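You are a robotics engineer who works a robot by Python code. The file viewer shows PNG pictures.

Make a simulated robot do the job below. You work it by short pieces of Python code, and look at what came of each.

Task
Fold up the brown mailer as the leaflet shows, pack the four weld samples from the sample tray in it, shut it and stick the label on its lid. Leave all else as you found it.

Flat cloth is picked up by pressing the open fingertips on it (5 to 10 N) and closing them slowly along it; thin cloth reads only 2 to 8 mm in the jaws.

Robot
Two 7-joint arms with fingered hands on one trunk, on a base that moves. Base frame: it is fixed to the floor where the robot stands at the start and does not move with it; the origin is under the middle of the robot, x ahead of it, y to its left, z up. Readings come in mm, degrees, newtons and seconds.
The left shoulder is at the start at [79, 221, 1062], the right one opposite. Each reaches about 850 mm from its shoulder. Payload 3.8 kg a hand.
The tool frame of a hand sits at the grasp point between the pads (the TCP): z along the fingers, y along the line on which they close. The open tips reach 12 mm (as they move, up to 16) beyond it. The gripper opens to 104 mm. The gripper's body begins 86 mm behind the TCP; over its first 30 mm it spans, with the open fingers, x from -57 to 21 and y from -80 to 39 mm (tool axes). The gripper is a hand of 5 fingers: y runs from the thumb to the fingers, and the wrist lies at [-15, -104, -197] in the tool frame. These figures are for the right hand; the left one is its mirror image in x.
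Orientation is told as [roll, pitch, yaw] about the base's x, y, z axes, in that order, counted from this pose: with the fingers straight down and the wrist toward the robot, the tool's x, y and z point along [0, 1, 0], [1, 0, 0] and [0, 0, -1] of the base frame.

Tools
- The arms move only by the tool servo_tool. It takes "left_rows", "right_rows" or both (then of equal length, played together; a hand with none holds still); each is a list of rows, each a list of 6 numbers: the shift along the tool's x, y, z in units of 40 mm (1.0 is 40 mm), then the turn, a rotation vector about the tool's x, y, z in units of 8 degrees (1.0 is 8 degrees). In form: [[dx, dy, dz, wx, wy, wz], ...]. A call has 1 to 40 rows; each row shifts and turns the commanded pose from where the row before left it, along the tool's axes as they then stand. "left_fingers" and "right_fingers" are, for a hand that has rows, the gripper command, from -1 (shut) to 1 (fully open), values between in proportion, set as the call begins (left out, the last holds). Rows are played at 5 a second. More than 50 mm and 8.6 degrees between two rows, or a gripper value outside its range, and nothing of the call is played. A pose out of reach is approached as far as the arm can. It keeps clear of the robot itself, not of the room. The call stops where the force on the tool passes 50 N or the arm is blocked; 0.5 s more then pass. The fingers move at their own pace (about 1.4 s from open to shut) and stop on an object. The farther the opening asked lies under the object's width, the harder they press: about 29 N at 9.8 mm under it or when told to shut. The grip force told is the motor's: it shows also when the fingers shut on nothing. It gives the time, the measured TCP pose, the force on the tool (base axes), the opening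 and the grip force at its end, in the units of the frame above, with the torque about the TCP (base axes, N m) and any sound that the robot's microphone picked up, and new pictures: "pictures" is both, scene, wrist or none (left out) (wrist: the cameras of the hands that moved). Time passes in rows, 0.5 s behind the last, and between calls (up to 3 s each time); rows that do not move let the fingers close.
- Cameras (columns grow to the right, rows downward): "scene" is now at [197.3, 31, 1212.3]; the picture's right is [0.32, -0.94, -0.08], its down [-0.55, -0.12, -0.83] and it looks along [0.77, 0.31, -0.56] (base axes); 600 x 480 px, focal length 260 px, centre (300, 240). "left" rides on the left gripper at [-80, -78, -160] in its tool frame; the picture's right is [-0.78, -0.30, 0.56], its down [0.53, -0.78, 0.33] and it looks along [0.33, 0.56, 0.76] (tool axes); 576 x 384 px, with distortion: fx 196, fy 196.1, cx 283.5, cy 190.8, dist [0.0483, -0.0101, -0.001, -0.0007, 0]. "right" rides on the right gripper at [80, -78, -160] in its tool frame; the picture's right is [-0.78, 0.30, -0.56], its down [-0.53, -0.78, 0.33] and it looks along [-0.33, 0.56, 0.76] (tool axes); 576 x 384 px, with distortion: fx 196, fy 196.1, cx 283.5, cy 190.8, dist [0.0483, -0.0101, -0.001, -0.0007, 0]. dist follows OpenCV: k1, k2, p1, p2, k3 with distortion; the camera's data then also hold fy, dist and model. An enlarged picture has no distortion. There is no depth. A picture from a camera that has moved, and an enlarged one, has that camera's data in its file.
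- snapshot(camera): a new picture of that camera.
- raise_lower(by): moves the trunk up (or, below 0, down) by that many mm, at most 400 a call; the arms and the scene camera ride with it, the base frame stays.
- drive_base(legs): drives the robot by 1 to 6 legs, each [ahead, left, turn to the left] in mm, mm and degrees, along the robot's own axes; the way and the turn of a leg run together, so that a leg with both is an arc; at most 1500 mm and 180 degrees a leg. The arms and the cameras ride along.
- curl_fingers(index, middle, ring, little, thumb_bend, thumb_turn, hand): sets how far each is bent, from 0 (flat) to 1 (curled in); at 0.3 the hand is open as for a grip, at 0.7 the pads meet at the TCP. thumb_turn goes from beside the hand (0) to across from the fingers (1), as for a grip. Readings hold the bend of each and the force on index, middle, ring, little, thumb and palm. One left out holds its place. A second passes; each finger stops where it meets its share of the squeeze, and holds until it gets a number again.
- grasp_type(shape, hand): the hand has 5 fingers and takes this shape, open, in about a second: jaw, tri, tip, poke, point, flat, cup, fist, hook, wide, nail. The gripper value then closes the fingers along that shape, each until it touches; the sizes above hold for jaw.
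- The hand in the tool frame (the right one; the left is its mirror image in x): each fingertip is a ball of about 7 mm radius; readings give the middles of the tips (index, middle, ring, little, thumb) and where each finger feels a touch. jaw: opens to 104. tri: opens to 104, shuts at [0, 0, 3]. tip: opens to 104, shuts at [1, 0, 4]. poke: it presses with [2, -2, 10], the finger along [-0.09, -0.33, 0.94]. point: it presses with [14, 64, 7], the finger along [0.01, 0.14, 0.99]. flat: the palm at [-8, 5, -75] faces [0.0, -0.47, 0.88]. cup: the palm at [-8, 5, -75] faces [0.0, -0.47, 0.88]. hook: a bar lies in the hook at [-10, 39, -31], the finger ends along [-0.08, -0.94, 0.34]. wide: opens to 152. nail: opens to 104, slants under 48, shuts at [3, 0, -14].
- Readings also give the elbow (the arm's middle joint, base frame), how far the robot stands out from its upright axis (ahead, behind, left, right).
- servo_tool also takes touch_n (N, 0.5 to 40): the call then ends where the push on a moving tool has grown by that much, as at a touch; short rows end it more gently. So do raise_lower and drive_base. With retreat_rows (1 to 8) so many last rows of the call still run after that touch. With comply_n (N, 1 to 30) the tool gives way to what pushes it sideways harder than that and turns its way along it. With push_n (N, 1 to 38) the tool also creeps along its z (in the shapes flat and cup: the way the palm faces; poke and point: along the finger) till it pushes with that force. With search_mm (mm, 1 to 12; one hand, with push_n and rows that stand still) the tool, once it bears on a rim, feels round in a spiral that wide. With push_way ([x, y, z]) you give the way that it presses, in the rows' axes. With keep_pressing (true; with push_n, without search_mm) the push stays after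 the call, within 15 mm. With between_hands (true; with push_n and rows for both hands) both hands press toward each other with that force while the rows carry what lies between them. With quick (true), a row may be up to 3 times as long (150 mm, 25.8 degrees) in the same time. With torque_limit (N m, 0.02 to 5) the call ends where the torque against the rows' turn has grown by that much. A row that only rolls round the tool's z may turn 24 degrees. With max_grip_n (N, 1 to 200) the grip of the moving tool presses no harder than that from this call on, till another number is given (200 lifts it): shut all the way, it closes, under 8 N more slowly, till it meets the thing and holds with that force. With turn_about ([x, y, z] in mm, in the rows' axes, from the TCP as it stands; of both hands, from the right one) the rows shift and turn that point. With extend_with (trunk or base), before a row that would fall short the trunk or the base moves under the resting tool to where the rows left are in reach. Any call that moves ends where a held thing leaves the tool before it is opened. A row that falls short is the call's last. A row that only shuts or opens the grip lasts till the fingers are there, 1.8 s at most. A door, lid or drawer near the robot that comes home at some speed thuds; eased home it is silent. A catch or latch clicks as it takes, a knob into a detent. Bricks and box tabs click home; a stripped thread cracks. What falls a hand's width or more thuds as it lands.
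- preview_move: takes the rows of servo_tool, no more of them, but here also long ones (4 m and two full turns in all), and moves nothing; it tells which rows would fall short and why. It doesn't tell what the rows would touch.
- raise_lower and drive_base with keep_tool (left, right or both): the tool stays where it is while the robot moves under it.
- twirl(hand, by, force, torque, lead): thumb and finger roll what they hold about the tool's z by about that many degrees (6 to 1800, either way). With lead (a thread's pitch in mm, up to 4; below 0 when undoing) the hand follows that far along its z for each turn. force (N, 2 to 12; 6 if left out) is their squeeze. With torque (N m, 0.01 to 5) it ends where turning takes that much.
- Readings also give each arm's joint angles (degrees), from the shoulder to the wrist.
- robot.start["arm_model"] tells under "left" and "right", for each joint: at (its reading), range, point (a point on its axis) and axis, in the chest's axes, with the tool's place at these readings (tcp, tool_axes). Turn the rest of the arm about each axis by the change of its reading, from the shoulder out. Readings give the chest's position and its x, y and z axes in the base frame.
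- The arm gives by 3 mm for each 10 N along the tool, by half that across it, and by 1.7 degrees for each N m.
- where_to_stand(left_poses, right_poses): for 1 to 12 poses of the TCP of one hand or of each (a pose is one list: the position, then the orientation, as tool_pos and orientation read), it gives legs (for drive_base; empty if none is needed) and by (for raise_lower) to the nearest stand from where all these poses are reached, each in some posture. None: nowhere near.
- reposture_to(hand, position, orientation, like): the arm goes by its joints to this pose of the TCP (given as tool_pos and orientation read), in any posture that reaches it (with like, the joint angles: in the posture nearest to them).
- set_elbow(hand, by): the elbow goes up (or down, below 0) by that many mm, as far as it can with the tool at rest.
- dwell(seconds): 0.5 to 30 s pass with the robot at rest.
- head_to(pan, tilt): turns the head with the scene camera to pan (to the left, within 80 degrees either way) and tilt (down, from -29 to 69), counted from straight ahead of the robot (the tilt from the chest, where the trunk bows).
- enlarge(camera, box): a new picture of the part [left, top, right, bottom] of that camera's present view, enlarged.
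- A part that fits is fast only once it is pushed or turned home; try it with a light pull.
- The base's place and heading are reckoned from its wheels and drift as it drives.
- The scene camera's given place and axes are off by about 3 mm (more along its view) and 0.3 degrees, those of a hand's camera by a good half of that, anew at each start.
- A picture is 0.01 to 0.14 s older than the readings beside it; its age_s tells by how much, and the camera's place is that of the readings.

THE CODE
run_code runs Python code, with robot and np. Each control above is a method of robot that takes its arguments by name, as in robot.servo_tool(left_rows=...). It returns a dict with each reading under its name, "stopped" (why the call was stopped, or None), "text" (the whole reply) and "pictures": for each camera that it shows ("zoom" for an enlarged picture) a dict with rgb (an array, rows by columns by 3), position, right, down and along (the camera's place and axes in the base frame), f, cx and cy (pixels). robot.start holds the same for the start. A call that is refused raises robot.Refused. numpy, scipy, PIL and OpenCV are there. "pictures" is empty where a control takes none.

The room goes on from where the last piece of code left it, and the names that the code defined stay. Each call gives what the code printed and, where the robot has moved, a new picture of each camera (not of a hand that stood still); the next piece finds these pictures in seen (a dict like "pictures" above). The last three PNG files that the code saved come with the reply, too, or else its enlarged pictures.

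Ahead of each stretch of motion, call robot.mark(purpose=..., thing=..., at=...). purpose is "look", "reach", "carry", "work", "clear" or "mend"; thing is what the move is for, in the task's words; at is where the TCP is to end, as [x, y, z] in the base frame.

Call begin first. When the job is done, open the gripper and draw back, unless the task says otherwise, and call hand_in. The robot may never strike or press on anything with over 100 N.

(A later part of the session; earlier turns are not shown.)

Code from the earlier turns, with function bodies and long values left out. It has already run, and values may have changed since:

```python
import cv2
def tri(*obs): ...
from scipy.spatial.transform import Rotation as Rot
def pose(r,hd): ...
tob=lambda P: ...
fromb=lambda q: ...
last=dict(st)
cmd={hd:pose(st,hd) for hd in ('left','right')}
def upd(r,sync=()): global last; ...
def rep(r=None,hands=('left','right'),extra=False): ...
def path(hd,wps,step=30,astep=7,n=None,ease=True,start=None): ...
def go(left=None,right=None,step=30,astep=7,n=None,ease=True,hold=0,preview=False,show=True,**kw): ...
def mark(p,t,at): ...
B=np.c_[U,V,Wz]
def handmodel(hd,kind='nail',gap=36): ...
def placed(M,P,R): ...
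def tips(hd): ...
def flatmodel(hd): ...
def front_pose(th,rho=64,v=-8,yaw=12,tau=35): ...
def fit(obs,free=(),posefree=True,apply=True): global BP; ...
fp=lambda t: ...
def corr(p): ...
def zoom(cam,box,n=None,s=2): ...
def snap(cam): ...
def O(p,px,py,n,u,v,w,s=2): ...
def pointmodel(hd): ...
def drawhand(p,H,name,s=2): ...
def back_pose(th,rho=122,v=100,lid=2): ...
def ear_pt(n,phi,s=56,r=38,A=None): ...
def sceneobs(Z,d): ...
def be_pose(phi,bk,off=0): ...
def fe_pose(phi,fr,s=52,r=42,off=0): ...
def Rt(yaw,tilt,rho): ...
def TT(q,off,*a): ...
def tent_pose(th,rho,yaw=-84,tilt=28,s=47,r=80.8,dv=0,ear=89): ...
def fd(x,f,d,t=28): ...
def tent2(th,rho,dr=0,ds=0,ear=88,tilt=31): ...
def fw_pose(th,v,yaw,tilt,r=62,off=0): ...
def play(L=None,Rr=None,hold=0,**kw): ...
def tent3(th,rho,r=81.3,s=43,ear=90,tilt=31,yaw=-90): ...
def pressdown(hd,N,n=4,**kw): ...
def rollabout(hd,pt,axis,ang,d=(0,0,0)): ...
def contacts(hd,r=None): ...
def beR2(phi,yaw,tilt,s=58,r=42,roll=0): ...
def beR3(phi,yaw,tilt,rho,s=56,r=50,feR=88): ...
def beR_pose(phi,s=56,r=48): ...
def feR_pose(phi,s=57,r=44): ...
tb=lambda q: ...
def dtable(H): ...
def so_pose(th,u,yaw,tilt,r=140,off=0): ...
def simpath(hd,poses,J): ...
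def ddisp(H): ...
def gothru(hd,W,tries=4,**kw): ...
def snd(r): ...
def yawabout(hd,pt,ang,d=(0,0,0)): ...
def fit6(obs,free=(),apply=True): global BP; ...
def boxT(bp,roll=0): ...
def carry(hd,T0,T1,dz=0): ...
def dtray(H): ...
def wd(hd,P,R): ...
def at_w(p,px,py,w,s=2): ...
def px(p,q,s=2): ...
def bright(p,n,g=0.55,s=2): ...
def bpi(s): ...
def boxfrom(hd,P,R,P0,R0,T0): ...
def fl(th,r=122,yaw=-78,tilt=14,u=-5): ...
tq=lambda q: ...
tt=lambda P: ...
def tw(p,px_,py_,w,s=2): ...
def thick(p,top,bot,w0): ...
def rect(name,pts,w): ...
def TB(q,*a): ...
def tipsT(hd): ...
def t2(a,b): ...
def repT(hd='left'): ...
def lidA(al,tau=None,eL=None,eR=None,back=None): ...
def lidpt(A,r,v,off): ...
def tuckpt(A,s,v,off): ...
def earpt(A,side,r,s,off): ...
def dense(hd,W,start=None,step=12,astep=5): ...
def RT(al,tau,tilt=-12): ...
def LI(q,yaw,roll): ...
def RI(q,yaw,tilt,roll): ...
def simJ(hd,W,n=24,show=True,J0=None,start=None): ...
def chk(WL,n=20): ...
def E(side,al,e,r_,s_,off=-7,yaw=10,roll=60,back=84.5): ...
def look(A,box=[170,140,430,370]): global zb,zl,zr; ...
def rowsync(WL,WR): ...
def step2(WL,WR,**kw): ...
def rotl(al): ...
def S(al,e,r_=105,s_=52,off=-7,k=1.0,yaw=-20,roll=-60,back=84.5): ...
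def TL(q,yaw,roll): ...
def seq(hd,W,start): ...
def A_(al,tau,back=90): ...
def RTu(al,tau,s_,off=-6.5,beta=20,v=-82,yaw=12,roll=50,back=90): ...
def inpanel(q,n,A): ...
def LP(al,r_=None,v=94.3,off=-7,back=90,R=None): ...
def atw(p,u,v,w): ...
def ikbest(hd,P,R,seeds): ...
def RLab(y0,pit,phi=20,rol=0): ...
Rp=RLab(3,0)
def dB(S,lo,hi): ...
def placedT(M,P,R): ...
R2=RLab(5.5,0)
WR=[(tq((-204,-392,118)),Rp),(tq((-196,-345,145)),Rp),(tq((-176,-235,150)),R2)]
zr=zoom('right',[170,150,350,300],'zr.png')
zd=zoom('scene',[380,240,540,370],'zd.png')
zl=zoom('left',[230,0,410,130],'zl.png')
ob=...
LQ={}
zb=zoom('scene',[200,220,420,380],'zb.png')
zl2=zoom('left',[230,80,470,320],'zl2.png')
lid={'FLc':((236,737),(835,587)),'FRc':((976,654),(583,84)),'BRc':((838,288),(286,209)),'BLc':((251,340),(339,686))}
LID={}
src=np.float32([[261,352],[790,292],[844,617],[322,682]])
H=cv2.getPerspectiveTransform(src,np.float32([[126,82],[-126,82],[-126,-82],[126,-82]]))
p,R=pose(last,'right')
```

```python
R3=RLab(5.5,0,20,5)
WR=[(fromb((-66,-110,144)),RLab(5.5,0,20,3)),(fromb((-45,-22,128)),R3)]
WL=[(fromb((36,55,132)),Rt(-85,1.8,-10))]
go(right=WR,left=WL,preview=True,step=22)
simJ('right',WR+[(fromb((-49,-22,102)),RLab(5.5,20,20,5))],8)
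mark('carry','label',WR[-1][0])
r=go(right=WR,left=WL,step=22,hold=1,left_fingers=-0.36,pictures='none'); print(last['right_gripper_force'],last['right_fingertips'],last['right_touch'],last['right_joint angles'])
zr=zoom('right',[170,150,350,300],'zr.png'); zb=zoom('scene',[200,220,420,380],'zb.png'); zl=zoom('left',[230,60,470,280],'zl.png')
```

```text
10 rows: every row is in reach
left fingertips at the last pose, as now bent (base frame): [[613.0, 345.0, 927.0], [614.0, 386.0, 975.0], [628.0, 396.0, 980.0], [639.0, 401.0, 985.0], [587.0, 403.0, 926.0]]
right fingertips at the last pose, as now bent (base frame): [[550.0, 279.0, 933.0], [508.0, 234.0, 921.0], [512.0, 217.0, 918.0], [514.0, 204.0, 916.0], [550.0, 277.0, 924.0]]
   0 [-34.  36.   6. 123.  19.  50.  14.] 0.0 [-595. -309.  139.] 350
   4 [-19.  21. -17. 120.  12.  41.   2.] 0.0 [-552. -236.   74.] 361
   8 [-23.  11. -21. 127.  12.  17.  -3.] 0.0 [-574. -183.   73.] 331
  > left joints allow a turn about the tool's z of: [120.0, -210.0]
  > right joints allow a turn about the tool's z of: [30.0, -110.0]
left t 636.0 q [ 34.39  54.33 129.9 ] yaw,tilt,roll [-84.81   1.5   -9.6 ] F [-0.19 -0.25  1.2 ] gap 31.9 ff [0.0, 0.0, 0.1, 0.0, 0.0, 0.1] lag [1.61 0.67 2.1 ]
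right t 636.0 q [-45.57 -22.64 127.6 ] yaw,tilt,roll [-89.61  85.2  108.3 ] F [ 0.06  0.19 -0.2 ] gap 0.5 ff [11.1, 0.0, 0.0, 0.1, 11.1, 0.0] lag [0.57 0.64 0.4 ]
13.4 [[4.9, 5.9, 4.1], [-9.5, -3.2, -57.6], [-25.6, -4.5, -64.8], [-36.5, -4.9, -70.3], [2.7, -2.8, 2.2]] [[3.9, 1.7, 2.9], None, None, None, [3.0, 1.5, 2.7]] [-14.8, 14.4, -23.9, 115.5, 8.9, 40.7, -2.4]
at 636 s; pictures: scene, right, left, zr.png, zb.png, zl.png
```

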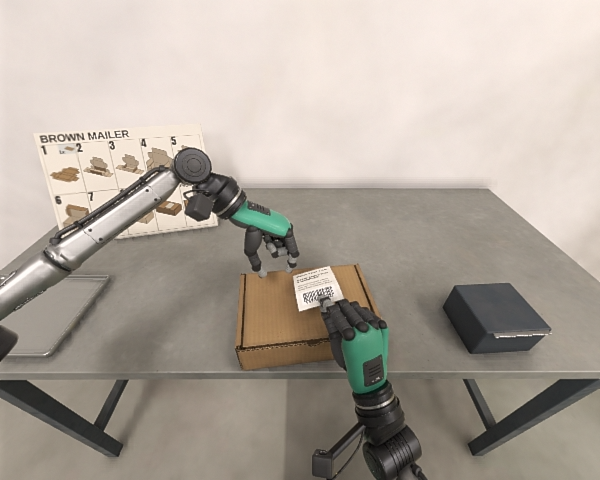

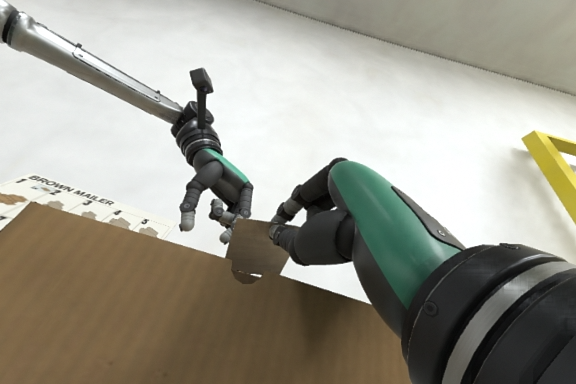

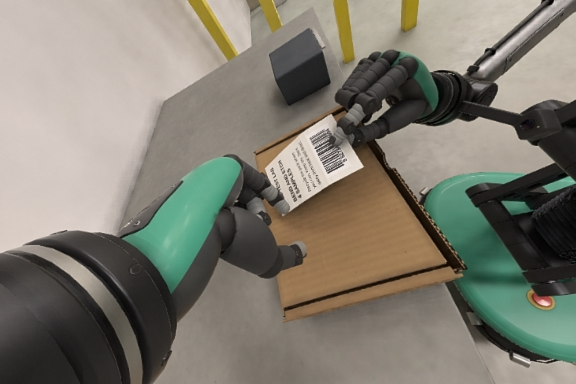

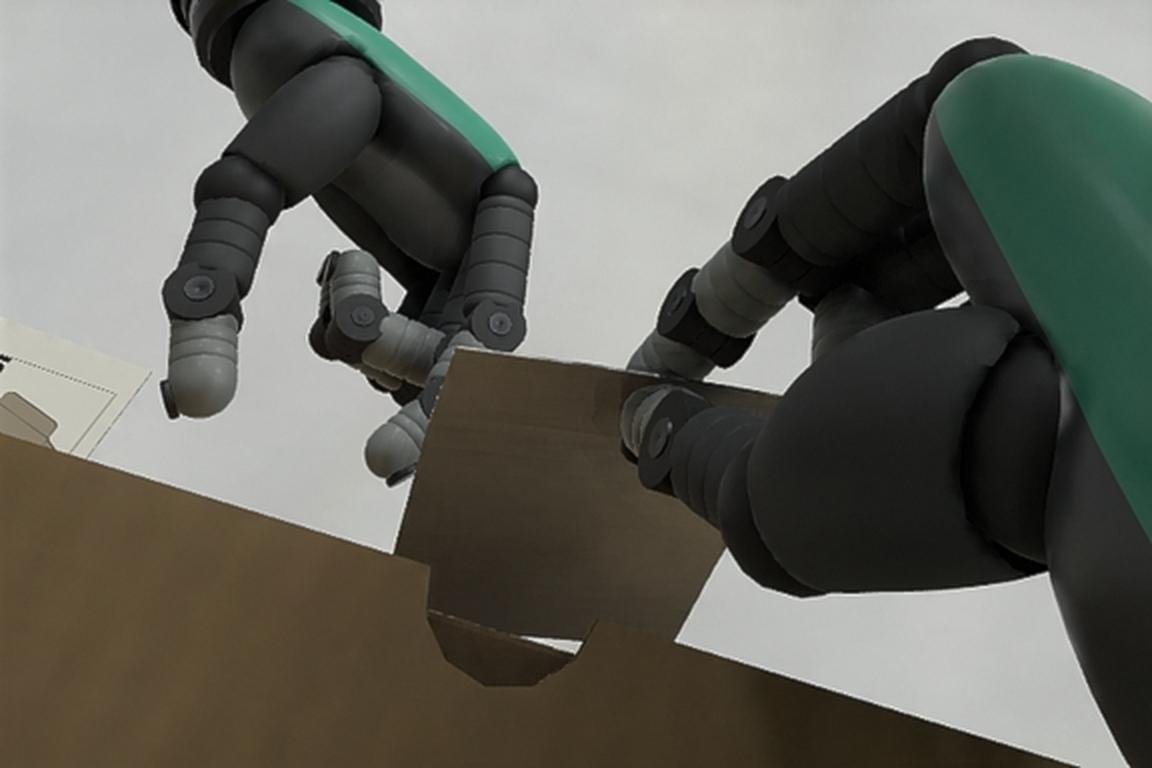

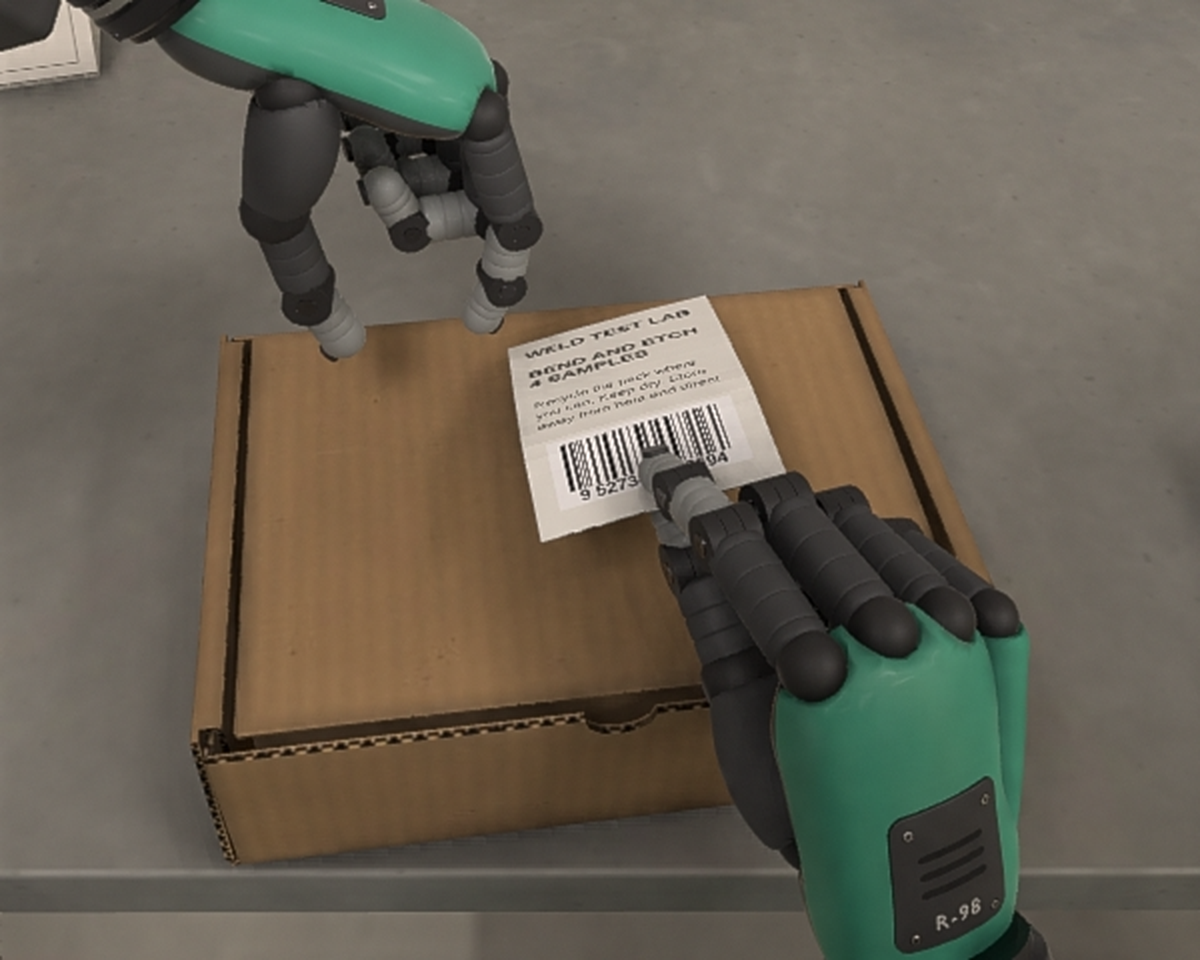

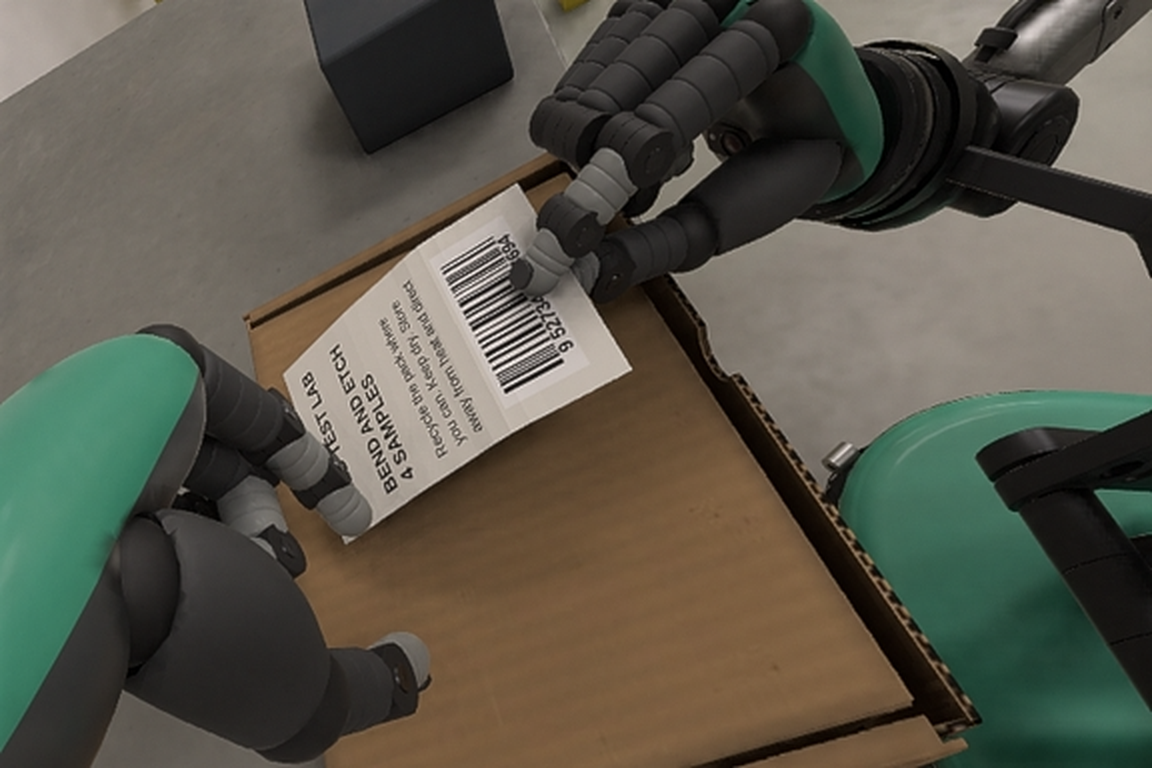

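```python
ob={'FL':[(zb,508,348),(zl,345,544)],'FR':[(zb,705,295),(zl,283,373)],'NL':[(zb,541,542),(zl,632,369),(zr,457,348)],'NR':[(zb,788,478),(zl,517,184)],'H1L':[(zb,523,446),(zl,510,437)],'H1R':[(zb,750,384),(zl,417,248)]}
for k,o in ob.items():
    X,e=tri(*[(p,u/2,v/2) for p,u,v in o]); LQ[k]=X; print(k,tob(X).round(1),e)
print(np.linalg.norm(LQ['FL']-LQ['FR']),np.linalg.norm(LQ['NL']-LQ['NR']),np.linalg.norm(LQ['FL']-LQ['H1L']),np.linalg.norm(LQ['NL']-LQ['H1L']))
for k,(a,b) in {'FLc':((236,737),(914,700)),'BRc':((838,288),(250,329))}.items():
    X,e=tri((zb,a[0]/2,a[1]/2),(zl,b[0]/2,b[1]/2)); print(k,tob(X).round(1),e)
```

```text
FL [53.4 19.3 90.5] [0.5, 0.5]
FR [ 57.7 -54.6 104.5] [0.6, 0.6]
NL [-53.   19.4 120.5] [0.3, 0.4, 0.6]
NR [-48.9 -55.  133.4] [0.2, 0.2]
H1L [-14.5  21.4 117. ] [0.9, 0.9]
H1R [-11.  -52.3 132.3] [0.9, 0.9]
75.31144464422516 75.6371226977657 72.84712639640729 38.7627684574558
FLc [-78.2 113.4  76.2] [0.5, 0.5]
BRc [  80.8 -115.4   78.2] [0.4, 0.4]
at 636 s; pictures: none, as the robot has not moved
```

```python
p,R=pose(last,'right'); pin=np.array([3.4,1.6,2.8]); Pp=p+R@pin
def rB(ax,a): return B@Rot.from_euler(ax,a,degrees=True).as_matrix()@B.T
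D=rB('z',-3)@rB('x',9.5)
Q={k:(D@(v-Pp))@B for k,v in LQ.items()}; print({k:v.round(1).tolist() for k,v in Q.items()})
fe=(Q['FL']+Q['FR'])/2; ne=(Q['NL']+Q['NR'])/2; vc=(fe[1]+ne[1])/2
def RP(q,pit):
    Rr=rB('y',pit)@D@R; return (fromb(q)-Rr@pin,Rr)
WR=[RP((56-fe[0],-20-vc,123),0),RP((56-fe[0],-20-vc,80.5-fe[2]),0),RP((-47,-20-vc,104.5),17)]
print([tob(w[0]).round(1) for w in WR])
M=handmodel('right','tip',0); ft=np.array(last['right_fingertips']); M['ft']=np.c_[ft,np.full(5,7.5)]
for w in WR:
    H=placed(M,*w); print({k:round(dB(S,(-88,-128,0),(83,128,81)),1) for k,S in H.items()})
WL=[(fromb((37,45,131)),cmd['left'][1]),(fromb((38,10,126)),cmd['left'][1]),(fromb((39,-20,106)),cmd['left'][1])]
simJ('right',WR,8)
```

```text
{'FL': [99.5, 38.8, -32.2], 'FR': [99.9, -36.5, -30.6], 'NL': [-7.0, 39.4, -2.6], 'H1L': [31.7, 40.0, -5.7], 'H1R': [31.2, -35.3, -2.8], 'NR': [-6.8, -36.2, -2.1]}
[array([-45.5, -24.9, 120.4]), array([-45.5, -24.9, 109.3]), array([-49.4, -24.9, 102.6])]
{'wrist': np.float64(44.3), 'cam': np.float64(113.8), 'palm': np.float64(26.2), 'thumb': np.float64(5.5), 'index': np.float64(39.7), 'others': np.float64(8.5), 'ft': np.float64(18.1)}
{'wrist': np.float64(44.3), 'cam': np.float64(113.8), 'palm': np.float64(22.1), 'thumb': np.float64(-2.3), 'index': np.float64(28.6), 'others': np.float64(-0.8), 'ft': np.float64(10.4)}
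{'wrist': np.float64(64.4), 'cam': np.float64(134.4), 'palm': np.float64(34.6), 'thumb': np.float64(6.2), 'index': np.float64(20.8), 'others': np.float64(8.2), 'ft': np.float64(11.8)}
   0 [-15.  14. -24. 115.   9.  41.  -2.] 0.0 [-534. -202.   58.] 382
   4 [-17.   8. -24. 111.  12.  45.  -2.] 0.0 [-541. -170.   57.] 400
   8 [-25.   5. -22. 123.  15.  26.  -6.] 0.0 [-577. -150.   73.] 349
at 636 s; pictures: none, as the robot has not moved
```

```python
vv=-20-vc
WR=[RP((-39.5,vv,125),6),RP((-44.5,vv,114),13),RP((-47,vv,104),17)]
RLq=cmd['left'][1]
WL=[(fromb((38,35,131)),RLq),(fromb((39,0,124)),RLq),(fromb((39,-20,106)),RLq)]
for w in WR:
    H=placed(M,*w); print({k:round(float(dB(S,(-88,-128,0),(83,128,81))),1) for k,S in H.items()})
def dense(hd,W,ns):
    out=[];s=cmd[hd]
    for w,n in zip(W,ns):
        P_,R_=path(hd,[w],n=n,ease=False,start=s); out+=list(zip(P_[1:],R_[1:])); s=w
    return out
mark('carry','label',WR[-1][0])
r=step2(dense('left',WL,(3,2,3)),dense('right',WR,(3,2,3)),max_grip_n=7,pictures='none')
print(last['right_gripper_force'],last['right_fingertips'],last['right_touch'])
zr=zoom('right',[170,150,350,300],'zr.png'); zb=zoom('scene',[200,220,420,380],'zb.png'); zl=zoom('left',[230,100,470,340],'zl.png')
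```

```text
{'wrist': 47.4, 'cam': 118.3, 'palm': 29.4, 'thumb': 11.8, 'index': 41.6, 'others': 15.2, 'ft': 24.2}
{'wrist': 59.1, 'cam': 129.9, 'palm': 35.0, 'thumb': 11.7, 'index': 30.4, 'others': 13.1, 'ft': 21.2}
{'wrist': 64.4, 'cam': 134.4, 'palm': 34.3, 'thumb': 5.7, 'index': 20.3, 'others': 7.7, 'ft': 11.3}
  > left joints allow a turn about the tool's z of: [70.0, -190.0]
  > right joints allow a turn about the tool's z of: [10.0, -110.0]
left t 638.1 q [ 40.15 -19.36 104.6 ] yaw,tilt,roll [-84.71   1.5   -9.6 ] F [-0.6   0.09  0.2 ] gap 31.9 ff [0.0, 0.0, 0.0, 0.0, 0.0, 0.1] lag [-1.15 -0.64  1.4 ]
right t 638.1 q [-50.01 -25.59 101.2 ] yaw,tilt,roll [-42.11  68.1   55.9 ] F [0.76 0.38 0.  ] gap 0.4 ff [6.2, 0.1, 0.1, 0.1, 6.6, 0.0] lag [0.59 0.72 0.86]
[ 41.58 -43.23 101.2 ] [-45.14 -25.83 105.61] {} {'index': array([-46.8, -24.2, 103. ]), 'thumb': array([-46.7, -22.8, 101.9])} []
6.9 [[0.2, 5.5, 3.6], [-9.5, -3.2, -57.6], [-25.6, -4.5, -64.8], [-36.5, -4.9, -70.3], [1.0, -3.4, 2.9]] [[1.2, 2.2, 3.0], None, None, None, [2.2, 0.9, 3.7]]
at 638 s; pictures: scene, right, left, zr.png, zb.png, zl.png
```

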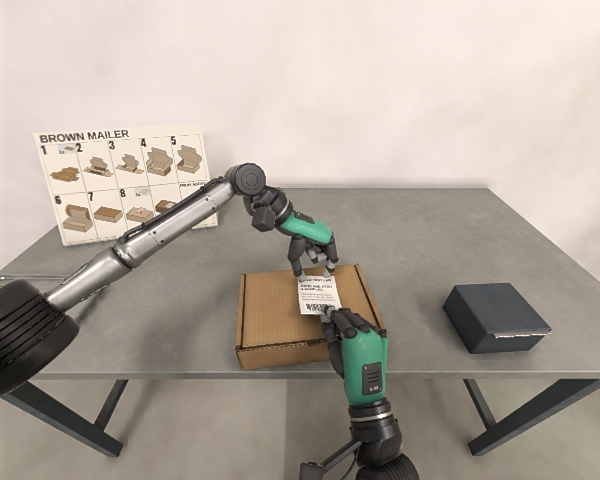

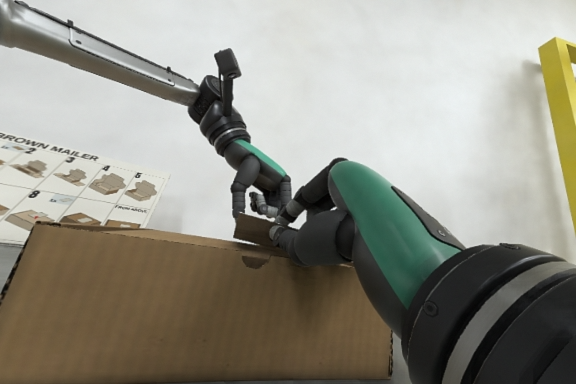

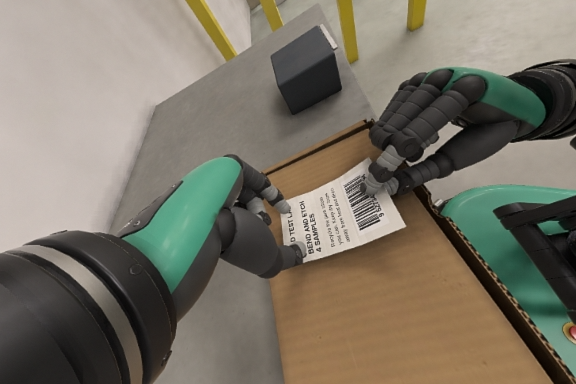

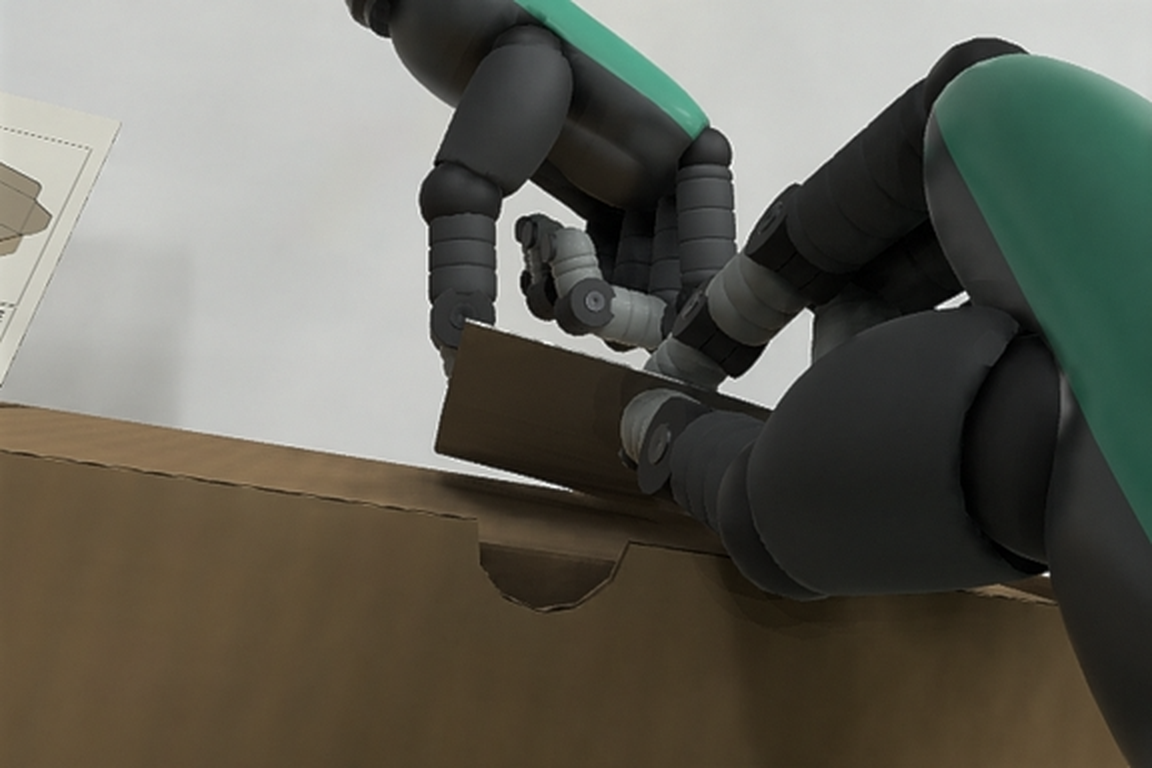

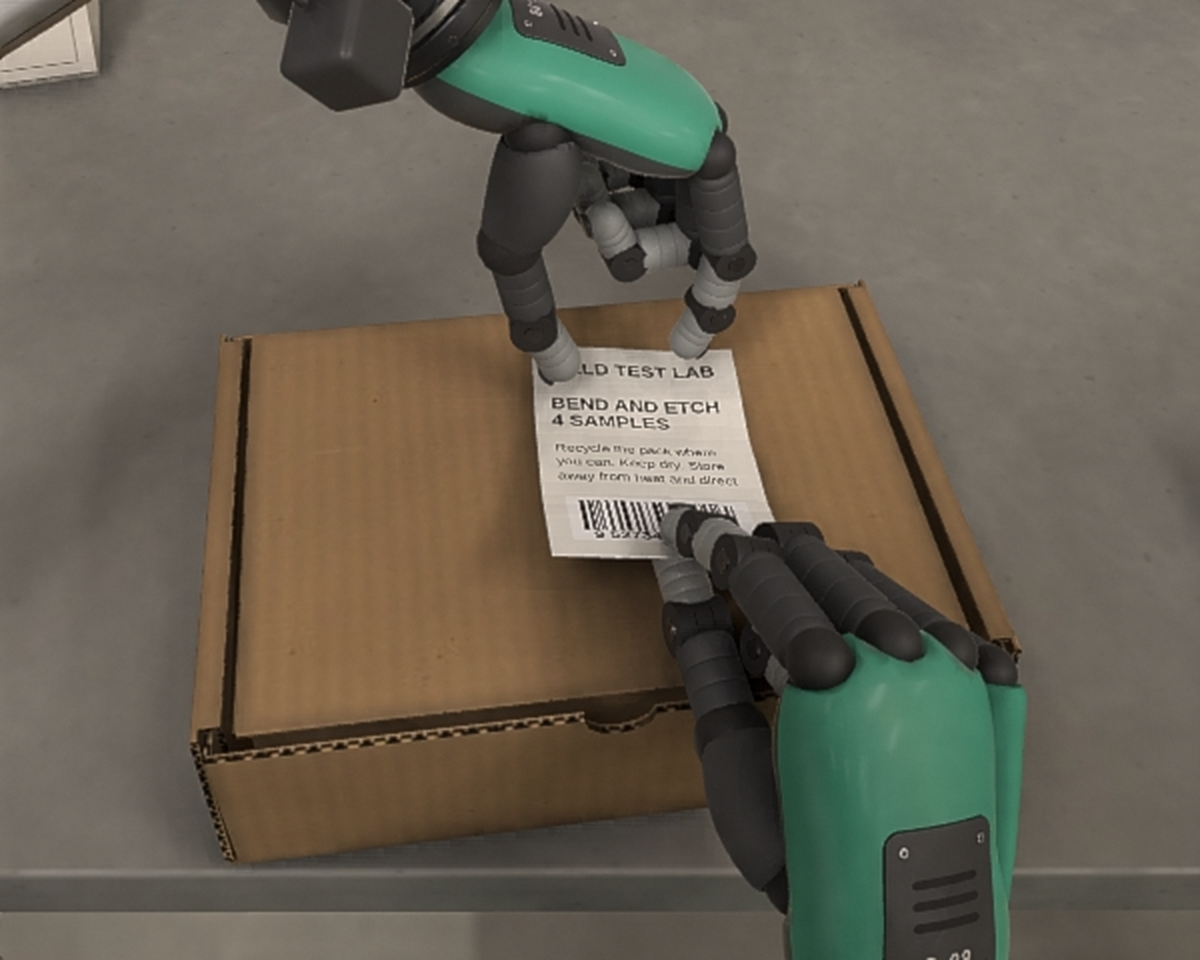

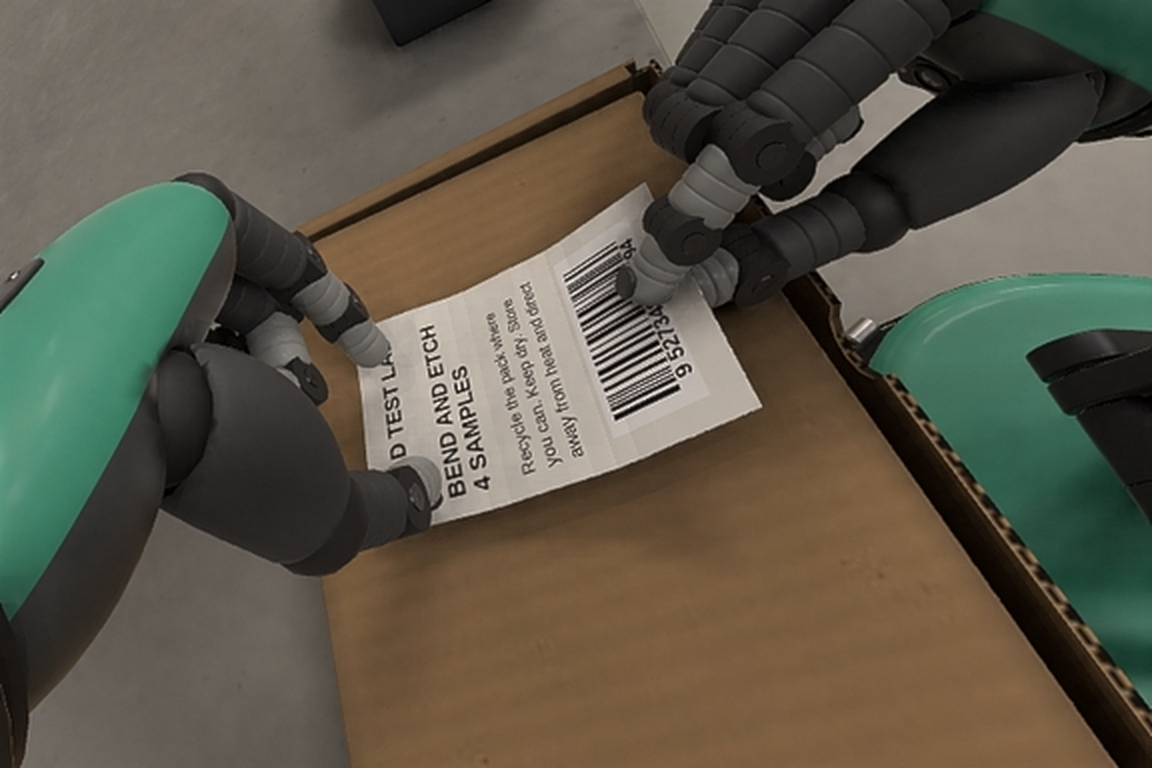

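```python
def atb(p,u,v,w): return tob(tq(atw(p,u,v,w)))
ob={'FL':[(zb,531,346),(zr,435,452)],'NL':[(zb,552,556),(zl,762,408),(zr,466,318)],'H1L':[(zb,543,488),(zl,617,471)],'H1R':[(zb,763,494),(zl,548,246)]}
for k,o in ob.items():
    X,e=tri(*[(p,u/2,v/2) for p,u,v in o]); LQ[k]=X; print(k,tob(X).round(1),e)
print('FR',atb(zb,732,350,80.5))
for w in (95,98,101,104): print('NR',w,atb(zl,646,183,w),np.linalg.norm(atb(zl,646,183,w)-tob(LQ['NL'])))
```

```text
FL [59.9  9.3 83.8] [0.4, 0.4]
NL [-51.2  14.8 109.3] [1.3, 1.3, 0.7]
H1L [-17.2  14.5  99.2] [0.2, 0.2]
H1R [-25.4 -57.2  95.2] [0.2, 0.2]
FR [ 51.6  -65.61  80.5 ]
NR 95 [-59.43 -64.2   95.  ] 80.7474768665992
NR 98 [-58.78 -62.19  98.  ] 78.22867766940662
NR 101 [-58.13 -60.19 101.  ] 75.80374680548533
NR 104 [-57.48 -58.18 104.  ] 73.48197792561525
at 638 s; pictures: none, as the robot has not moved
```

```python
pin=np.array([1.7,1.5,3.3]); Pc,Rc=cmd['right']; Pp=Pc+Rc@pin
Rn=rB('z',4.8)@rB('x',-6)@Rc
W=(Pp+B@np.array([0,2.7,0.5])-Rn@pin,Rn)
mark('carry','label',W[0])
r=go(right=[W],n=3,pictures='none'); print(last['right_gripper_force'],last['right_fingertips'],last['right_touch'])
zr=zoom('right',[170,150,350,300],'zr.png'); zb=zoom('scene',[200,220,420,380],'zb.png'); zl=zoom('left',[230,100,470,340],'zl.png')
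```

```text
> right joints allow a turn about the tool's z of: [20.0, -100.0]
right t 639.2 q [-49.8  -23.66 101.9 ] yaw,tilt,roll [-23.21  71.9   40.8 ] F [0. 0. 0.] gap 0.0 ff [5.6, 0.0, 0.0, 0.0, 6.4, 0.1] lag [0.57 1.11 0.88]
7.0 [[0.2, 5.5, 3.6], [-9.5, -3.2, -57.6], [-25.6, -4.5, -64.8], [-36.5, -4.9, -70.3], [1.0, -3.4, 2.9]] [[0.9, 2.0, 3.1], None, None, None, [1.8, 0.5, 3.0]]
at 639 s; pictures: scene, right, zr.png, zb.png, zl.png
```

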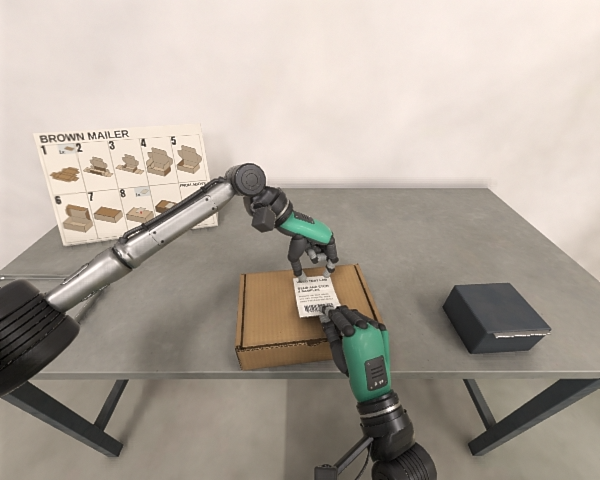

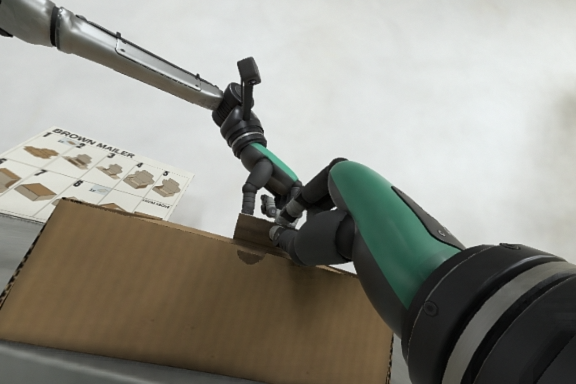

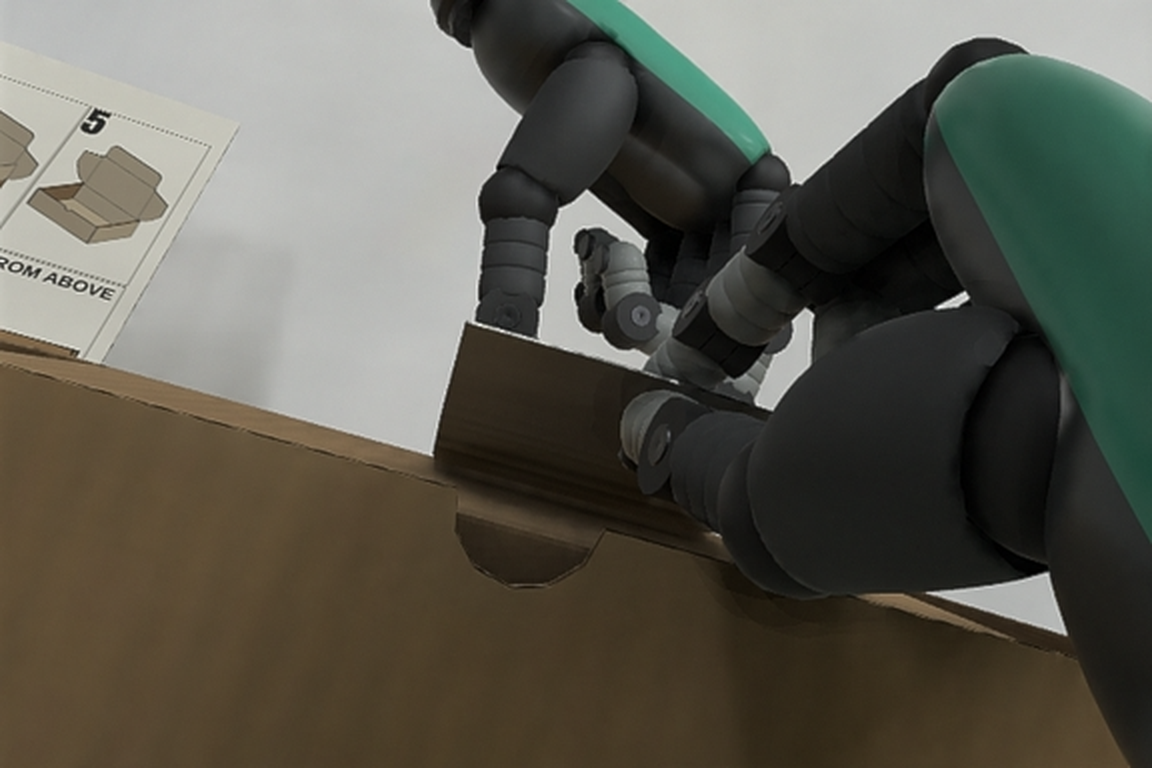

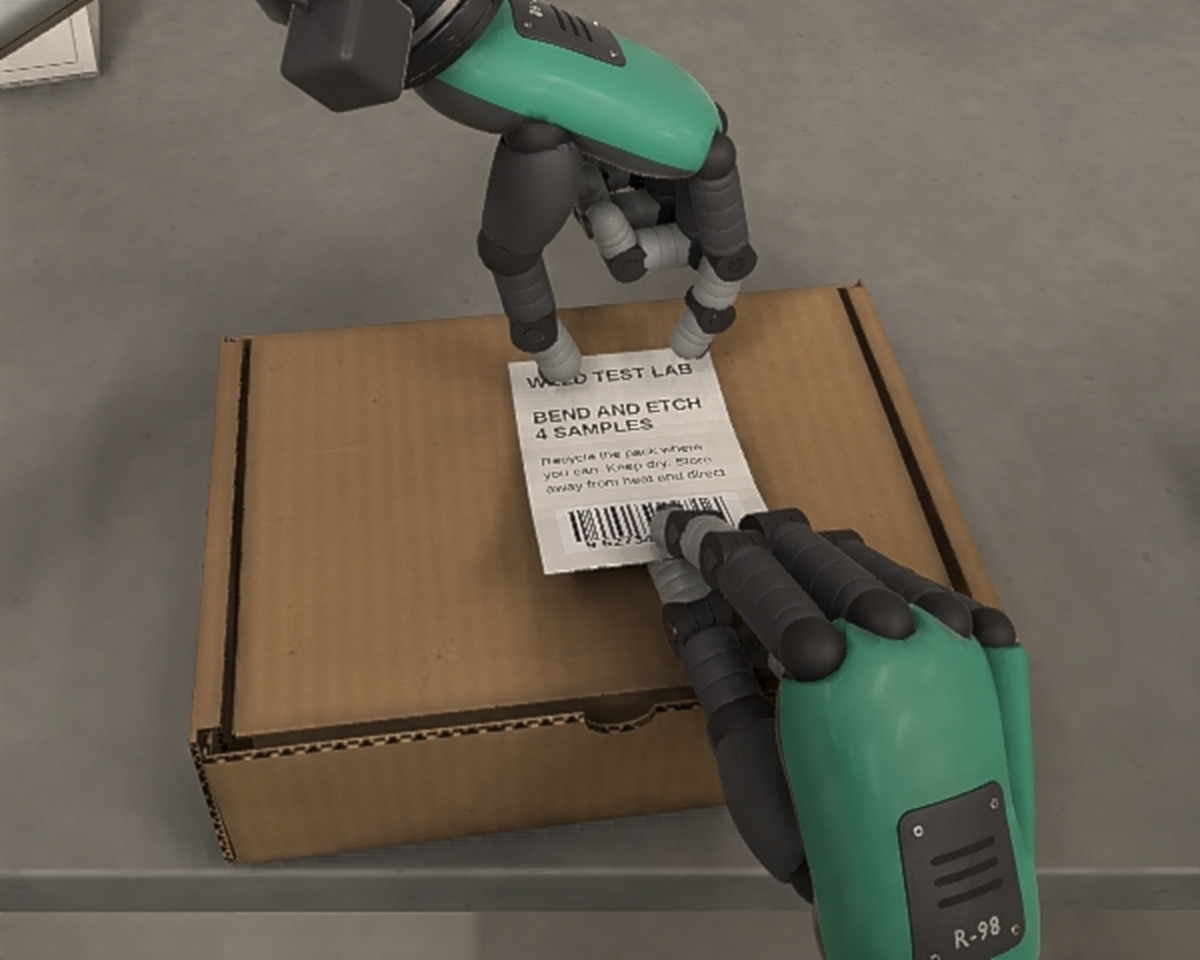

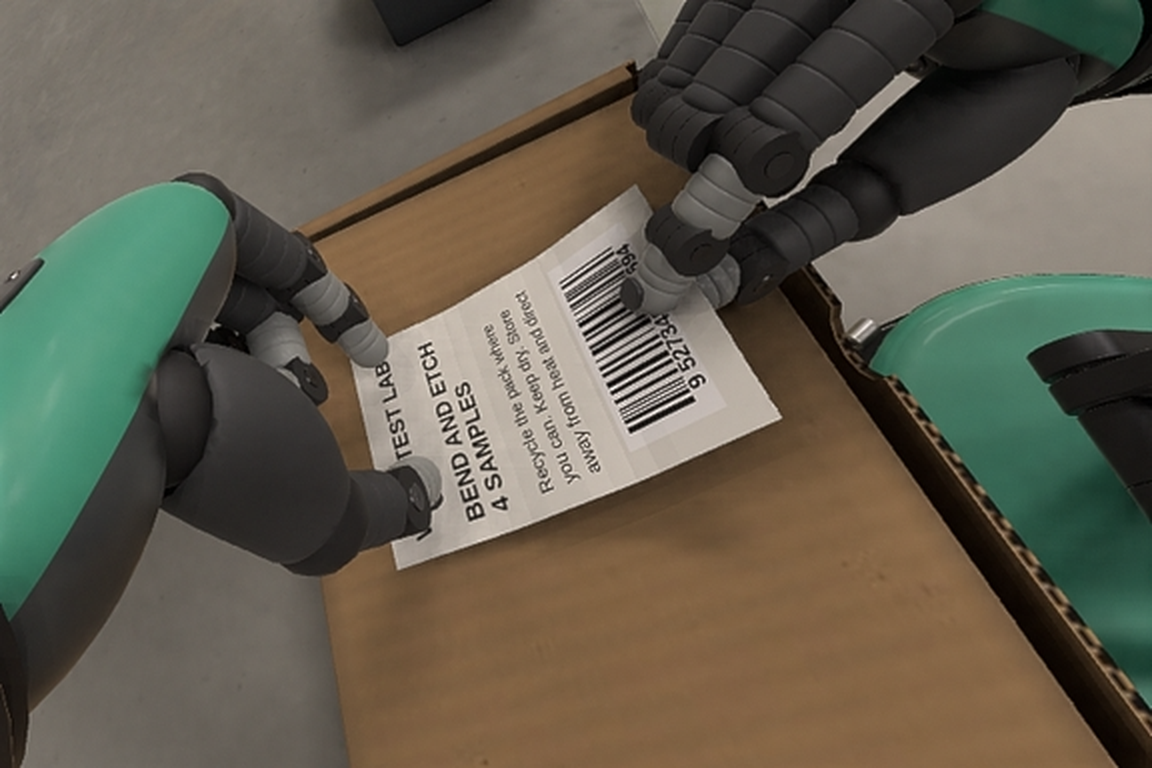

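```python
ob={'FL':[(zb,508,363),(zl,398,570)],'NL':[(zb,544,574),(zl,781,418),(zr,468,320)],'H1L':[(zb,531,503),(zl,634,483)],'H2L':[(zb,520,437),(zl,513,532)]}
for k,o in ob.items():
    X,e=tri(*[(p,u/2,v/2) for p,u,v in o]); LQ[k]=X; print(k,tob(X).round(1),e)
print('FR',atb(zb,708,346,80.5),'FL',atb(zb,508,363,80.5))
for w in (101,104,107): print('NR',w,atb(zl,636,185,w),np.linalg.norm(atb(zl,636,185,w)-tob(LQ['NL'])))
print([atb(zb,*p,80) for p in ((236,737),(838,288),(251,340))]); print(tips('left')[[0,4]])
```

```text
FL [50.4 18.6 86.5] [0.7, 0.7]
NL [-54.3  17.2 104.7] [1.6, 1.7, 0.9]
H1L [-20.   18.1  95.9] [0.7, 0.7]
H2L [14.8 18.2 87.1] [0.4, 0.4]
FR [ 54.77 -57.22  80.5 ] FL [55.54 18.75 80.5 ]
NR 101 [-55.55 -61.16 101.  ] 78.49220426156666
NR 104 [-54.95 -59.13 104.  ] 76.37621406218469
NR 107 [-54.35 -57.11 107.  ] 74.38112911706793
[array([-80.54, 113.08,  80.  ]), array([  79.44, -115.  ,   80.  ]), array([ 79.76, 114.55,  80.  ])]
[[ 41.48 -43.51 101.  ]
 [ 37.4    3.82 100.92]]
at 639 s; pictures: none, as the robot has not moved
```

```python
mark('work','label',fromb((39,-20,90)))
Rl=cmd['left'][1]; dn=Rl.T@np.array([0,0,-1.])
rows=[list(dn*5/40)+[0,0,0]]*2+[[0]*6]*5
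r=upd(robot.servo_tool(left_rows=rows,push_n=8,push_way=list(dn),keep_pressing=True,pictures='none'),sync=('left',)); rep(r); print(tips('left')[[0,4]],contacts('left'),snd(r))
zr=zoom('right',[170,150,350,300],'zr.png'); zb=zoom('scene',[200,220,420,380],'zb.png'); zl=zoom('left',[230,100,470,340],'zl.png')
```

```text
> left joints allow a turn about the tool's z of: [70.0, -190.0]
left t 641.0 q [ 38.95 -20.13  92.4 ] yaw,tilt,roll [-84.71   1.3   -9.4 ] F [-0.57  0.19  7.7 ] gap 32.8 ff [0.1, 0.1, 0.0, 0.0, 7.6, 0.0] lag [0. 0. 0.]
right t 641.0 q [-49.99 -23.29 101.6 ] yaw,tilt,roll [-23.51  71.8   40.9 ] F [0.12 0.7  0.2 ] gap 0.0 ff [5.5, 0.0, 0.1, 0.0, 5.9, 0.0] lag [0.76 0.73 1.18]
[[ 40.39 -43.98  88.91]
 [ 36.3    3.36  89.  ]] {'thumb': array([40.4,  5. , 79.9])} []
at 641 s; pictures: scene, left, zr.png, zb.png, zl.png
```

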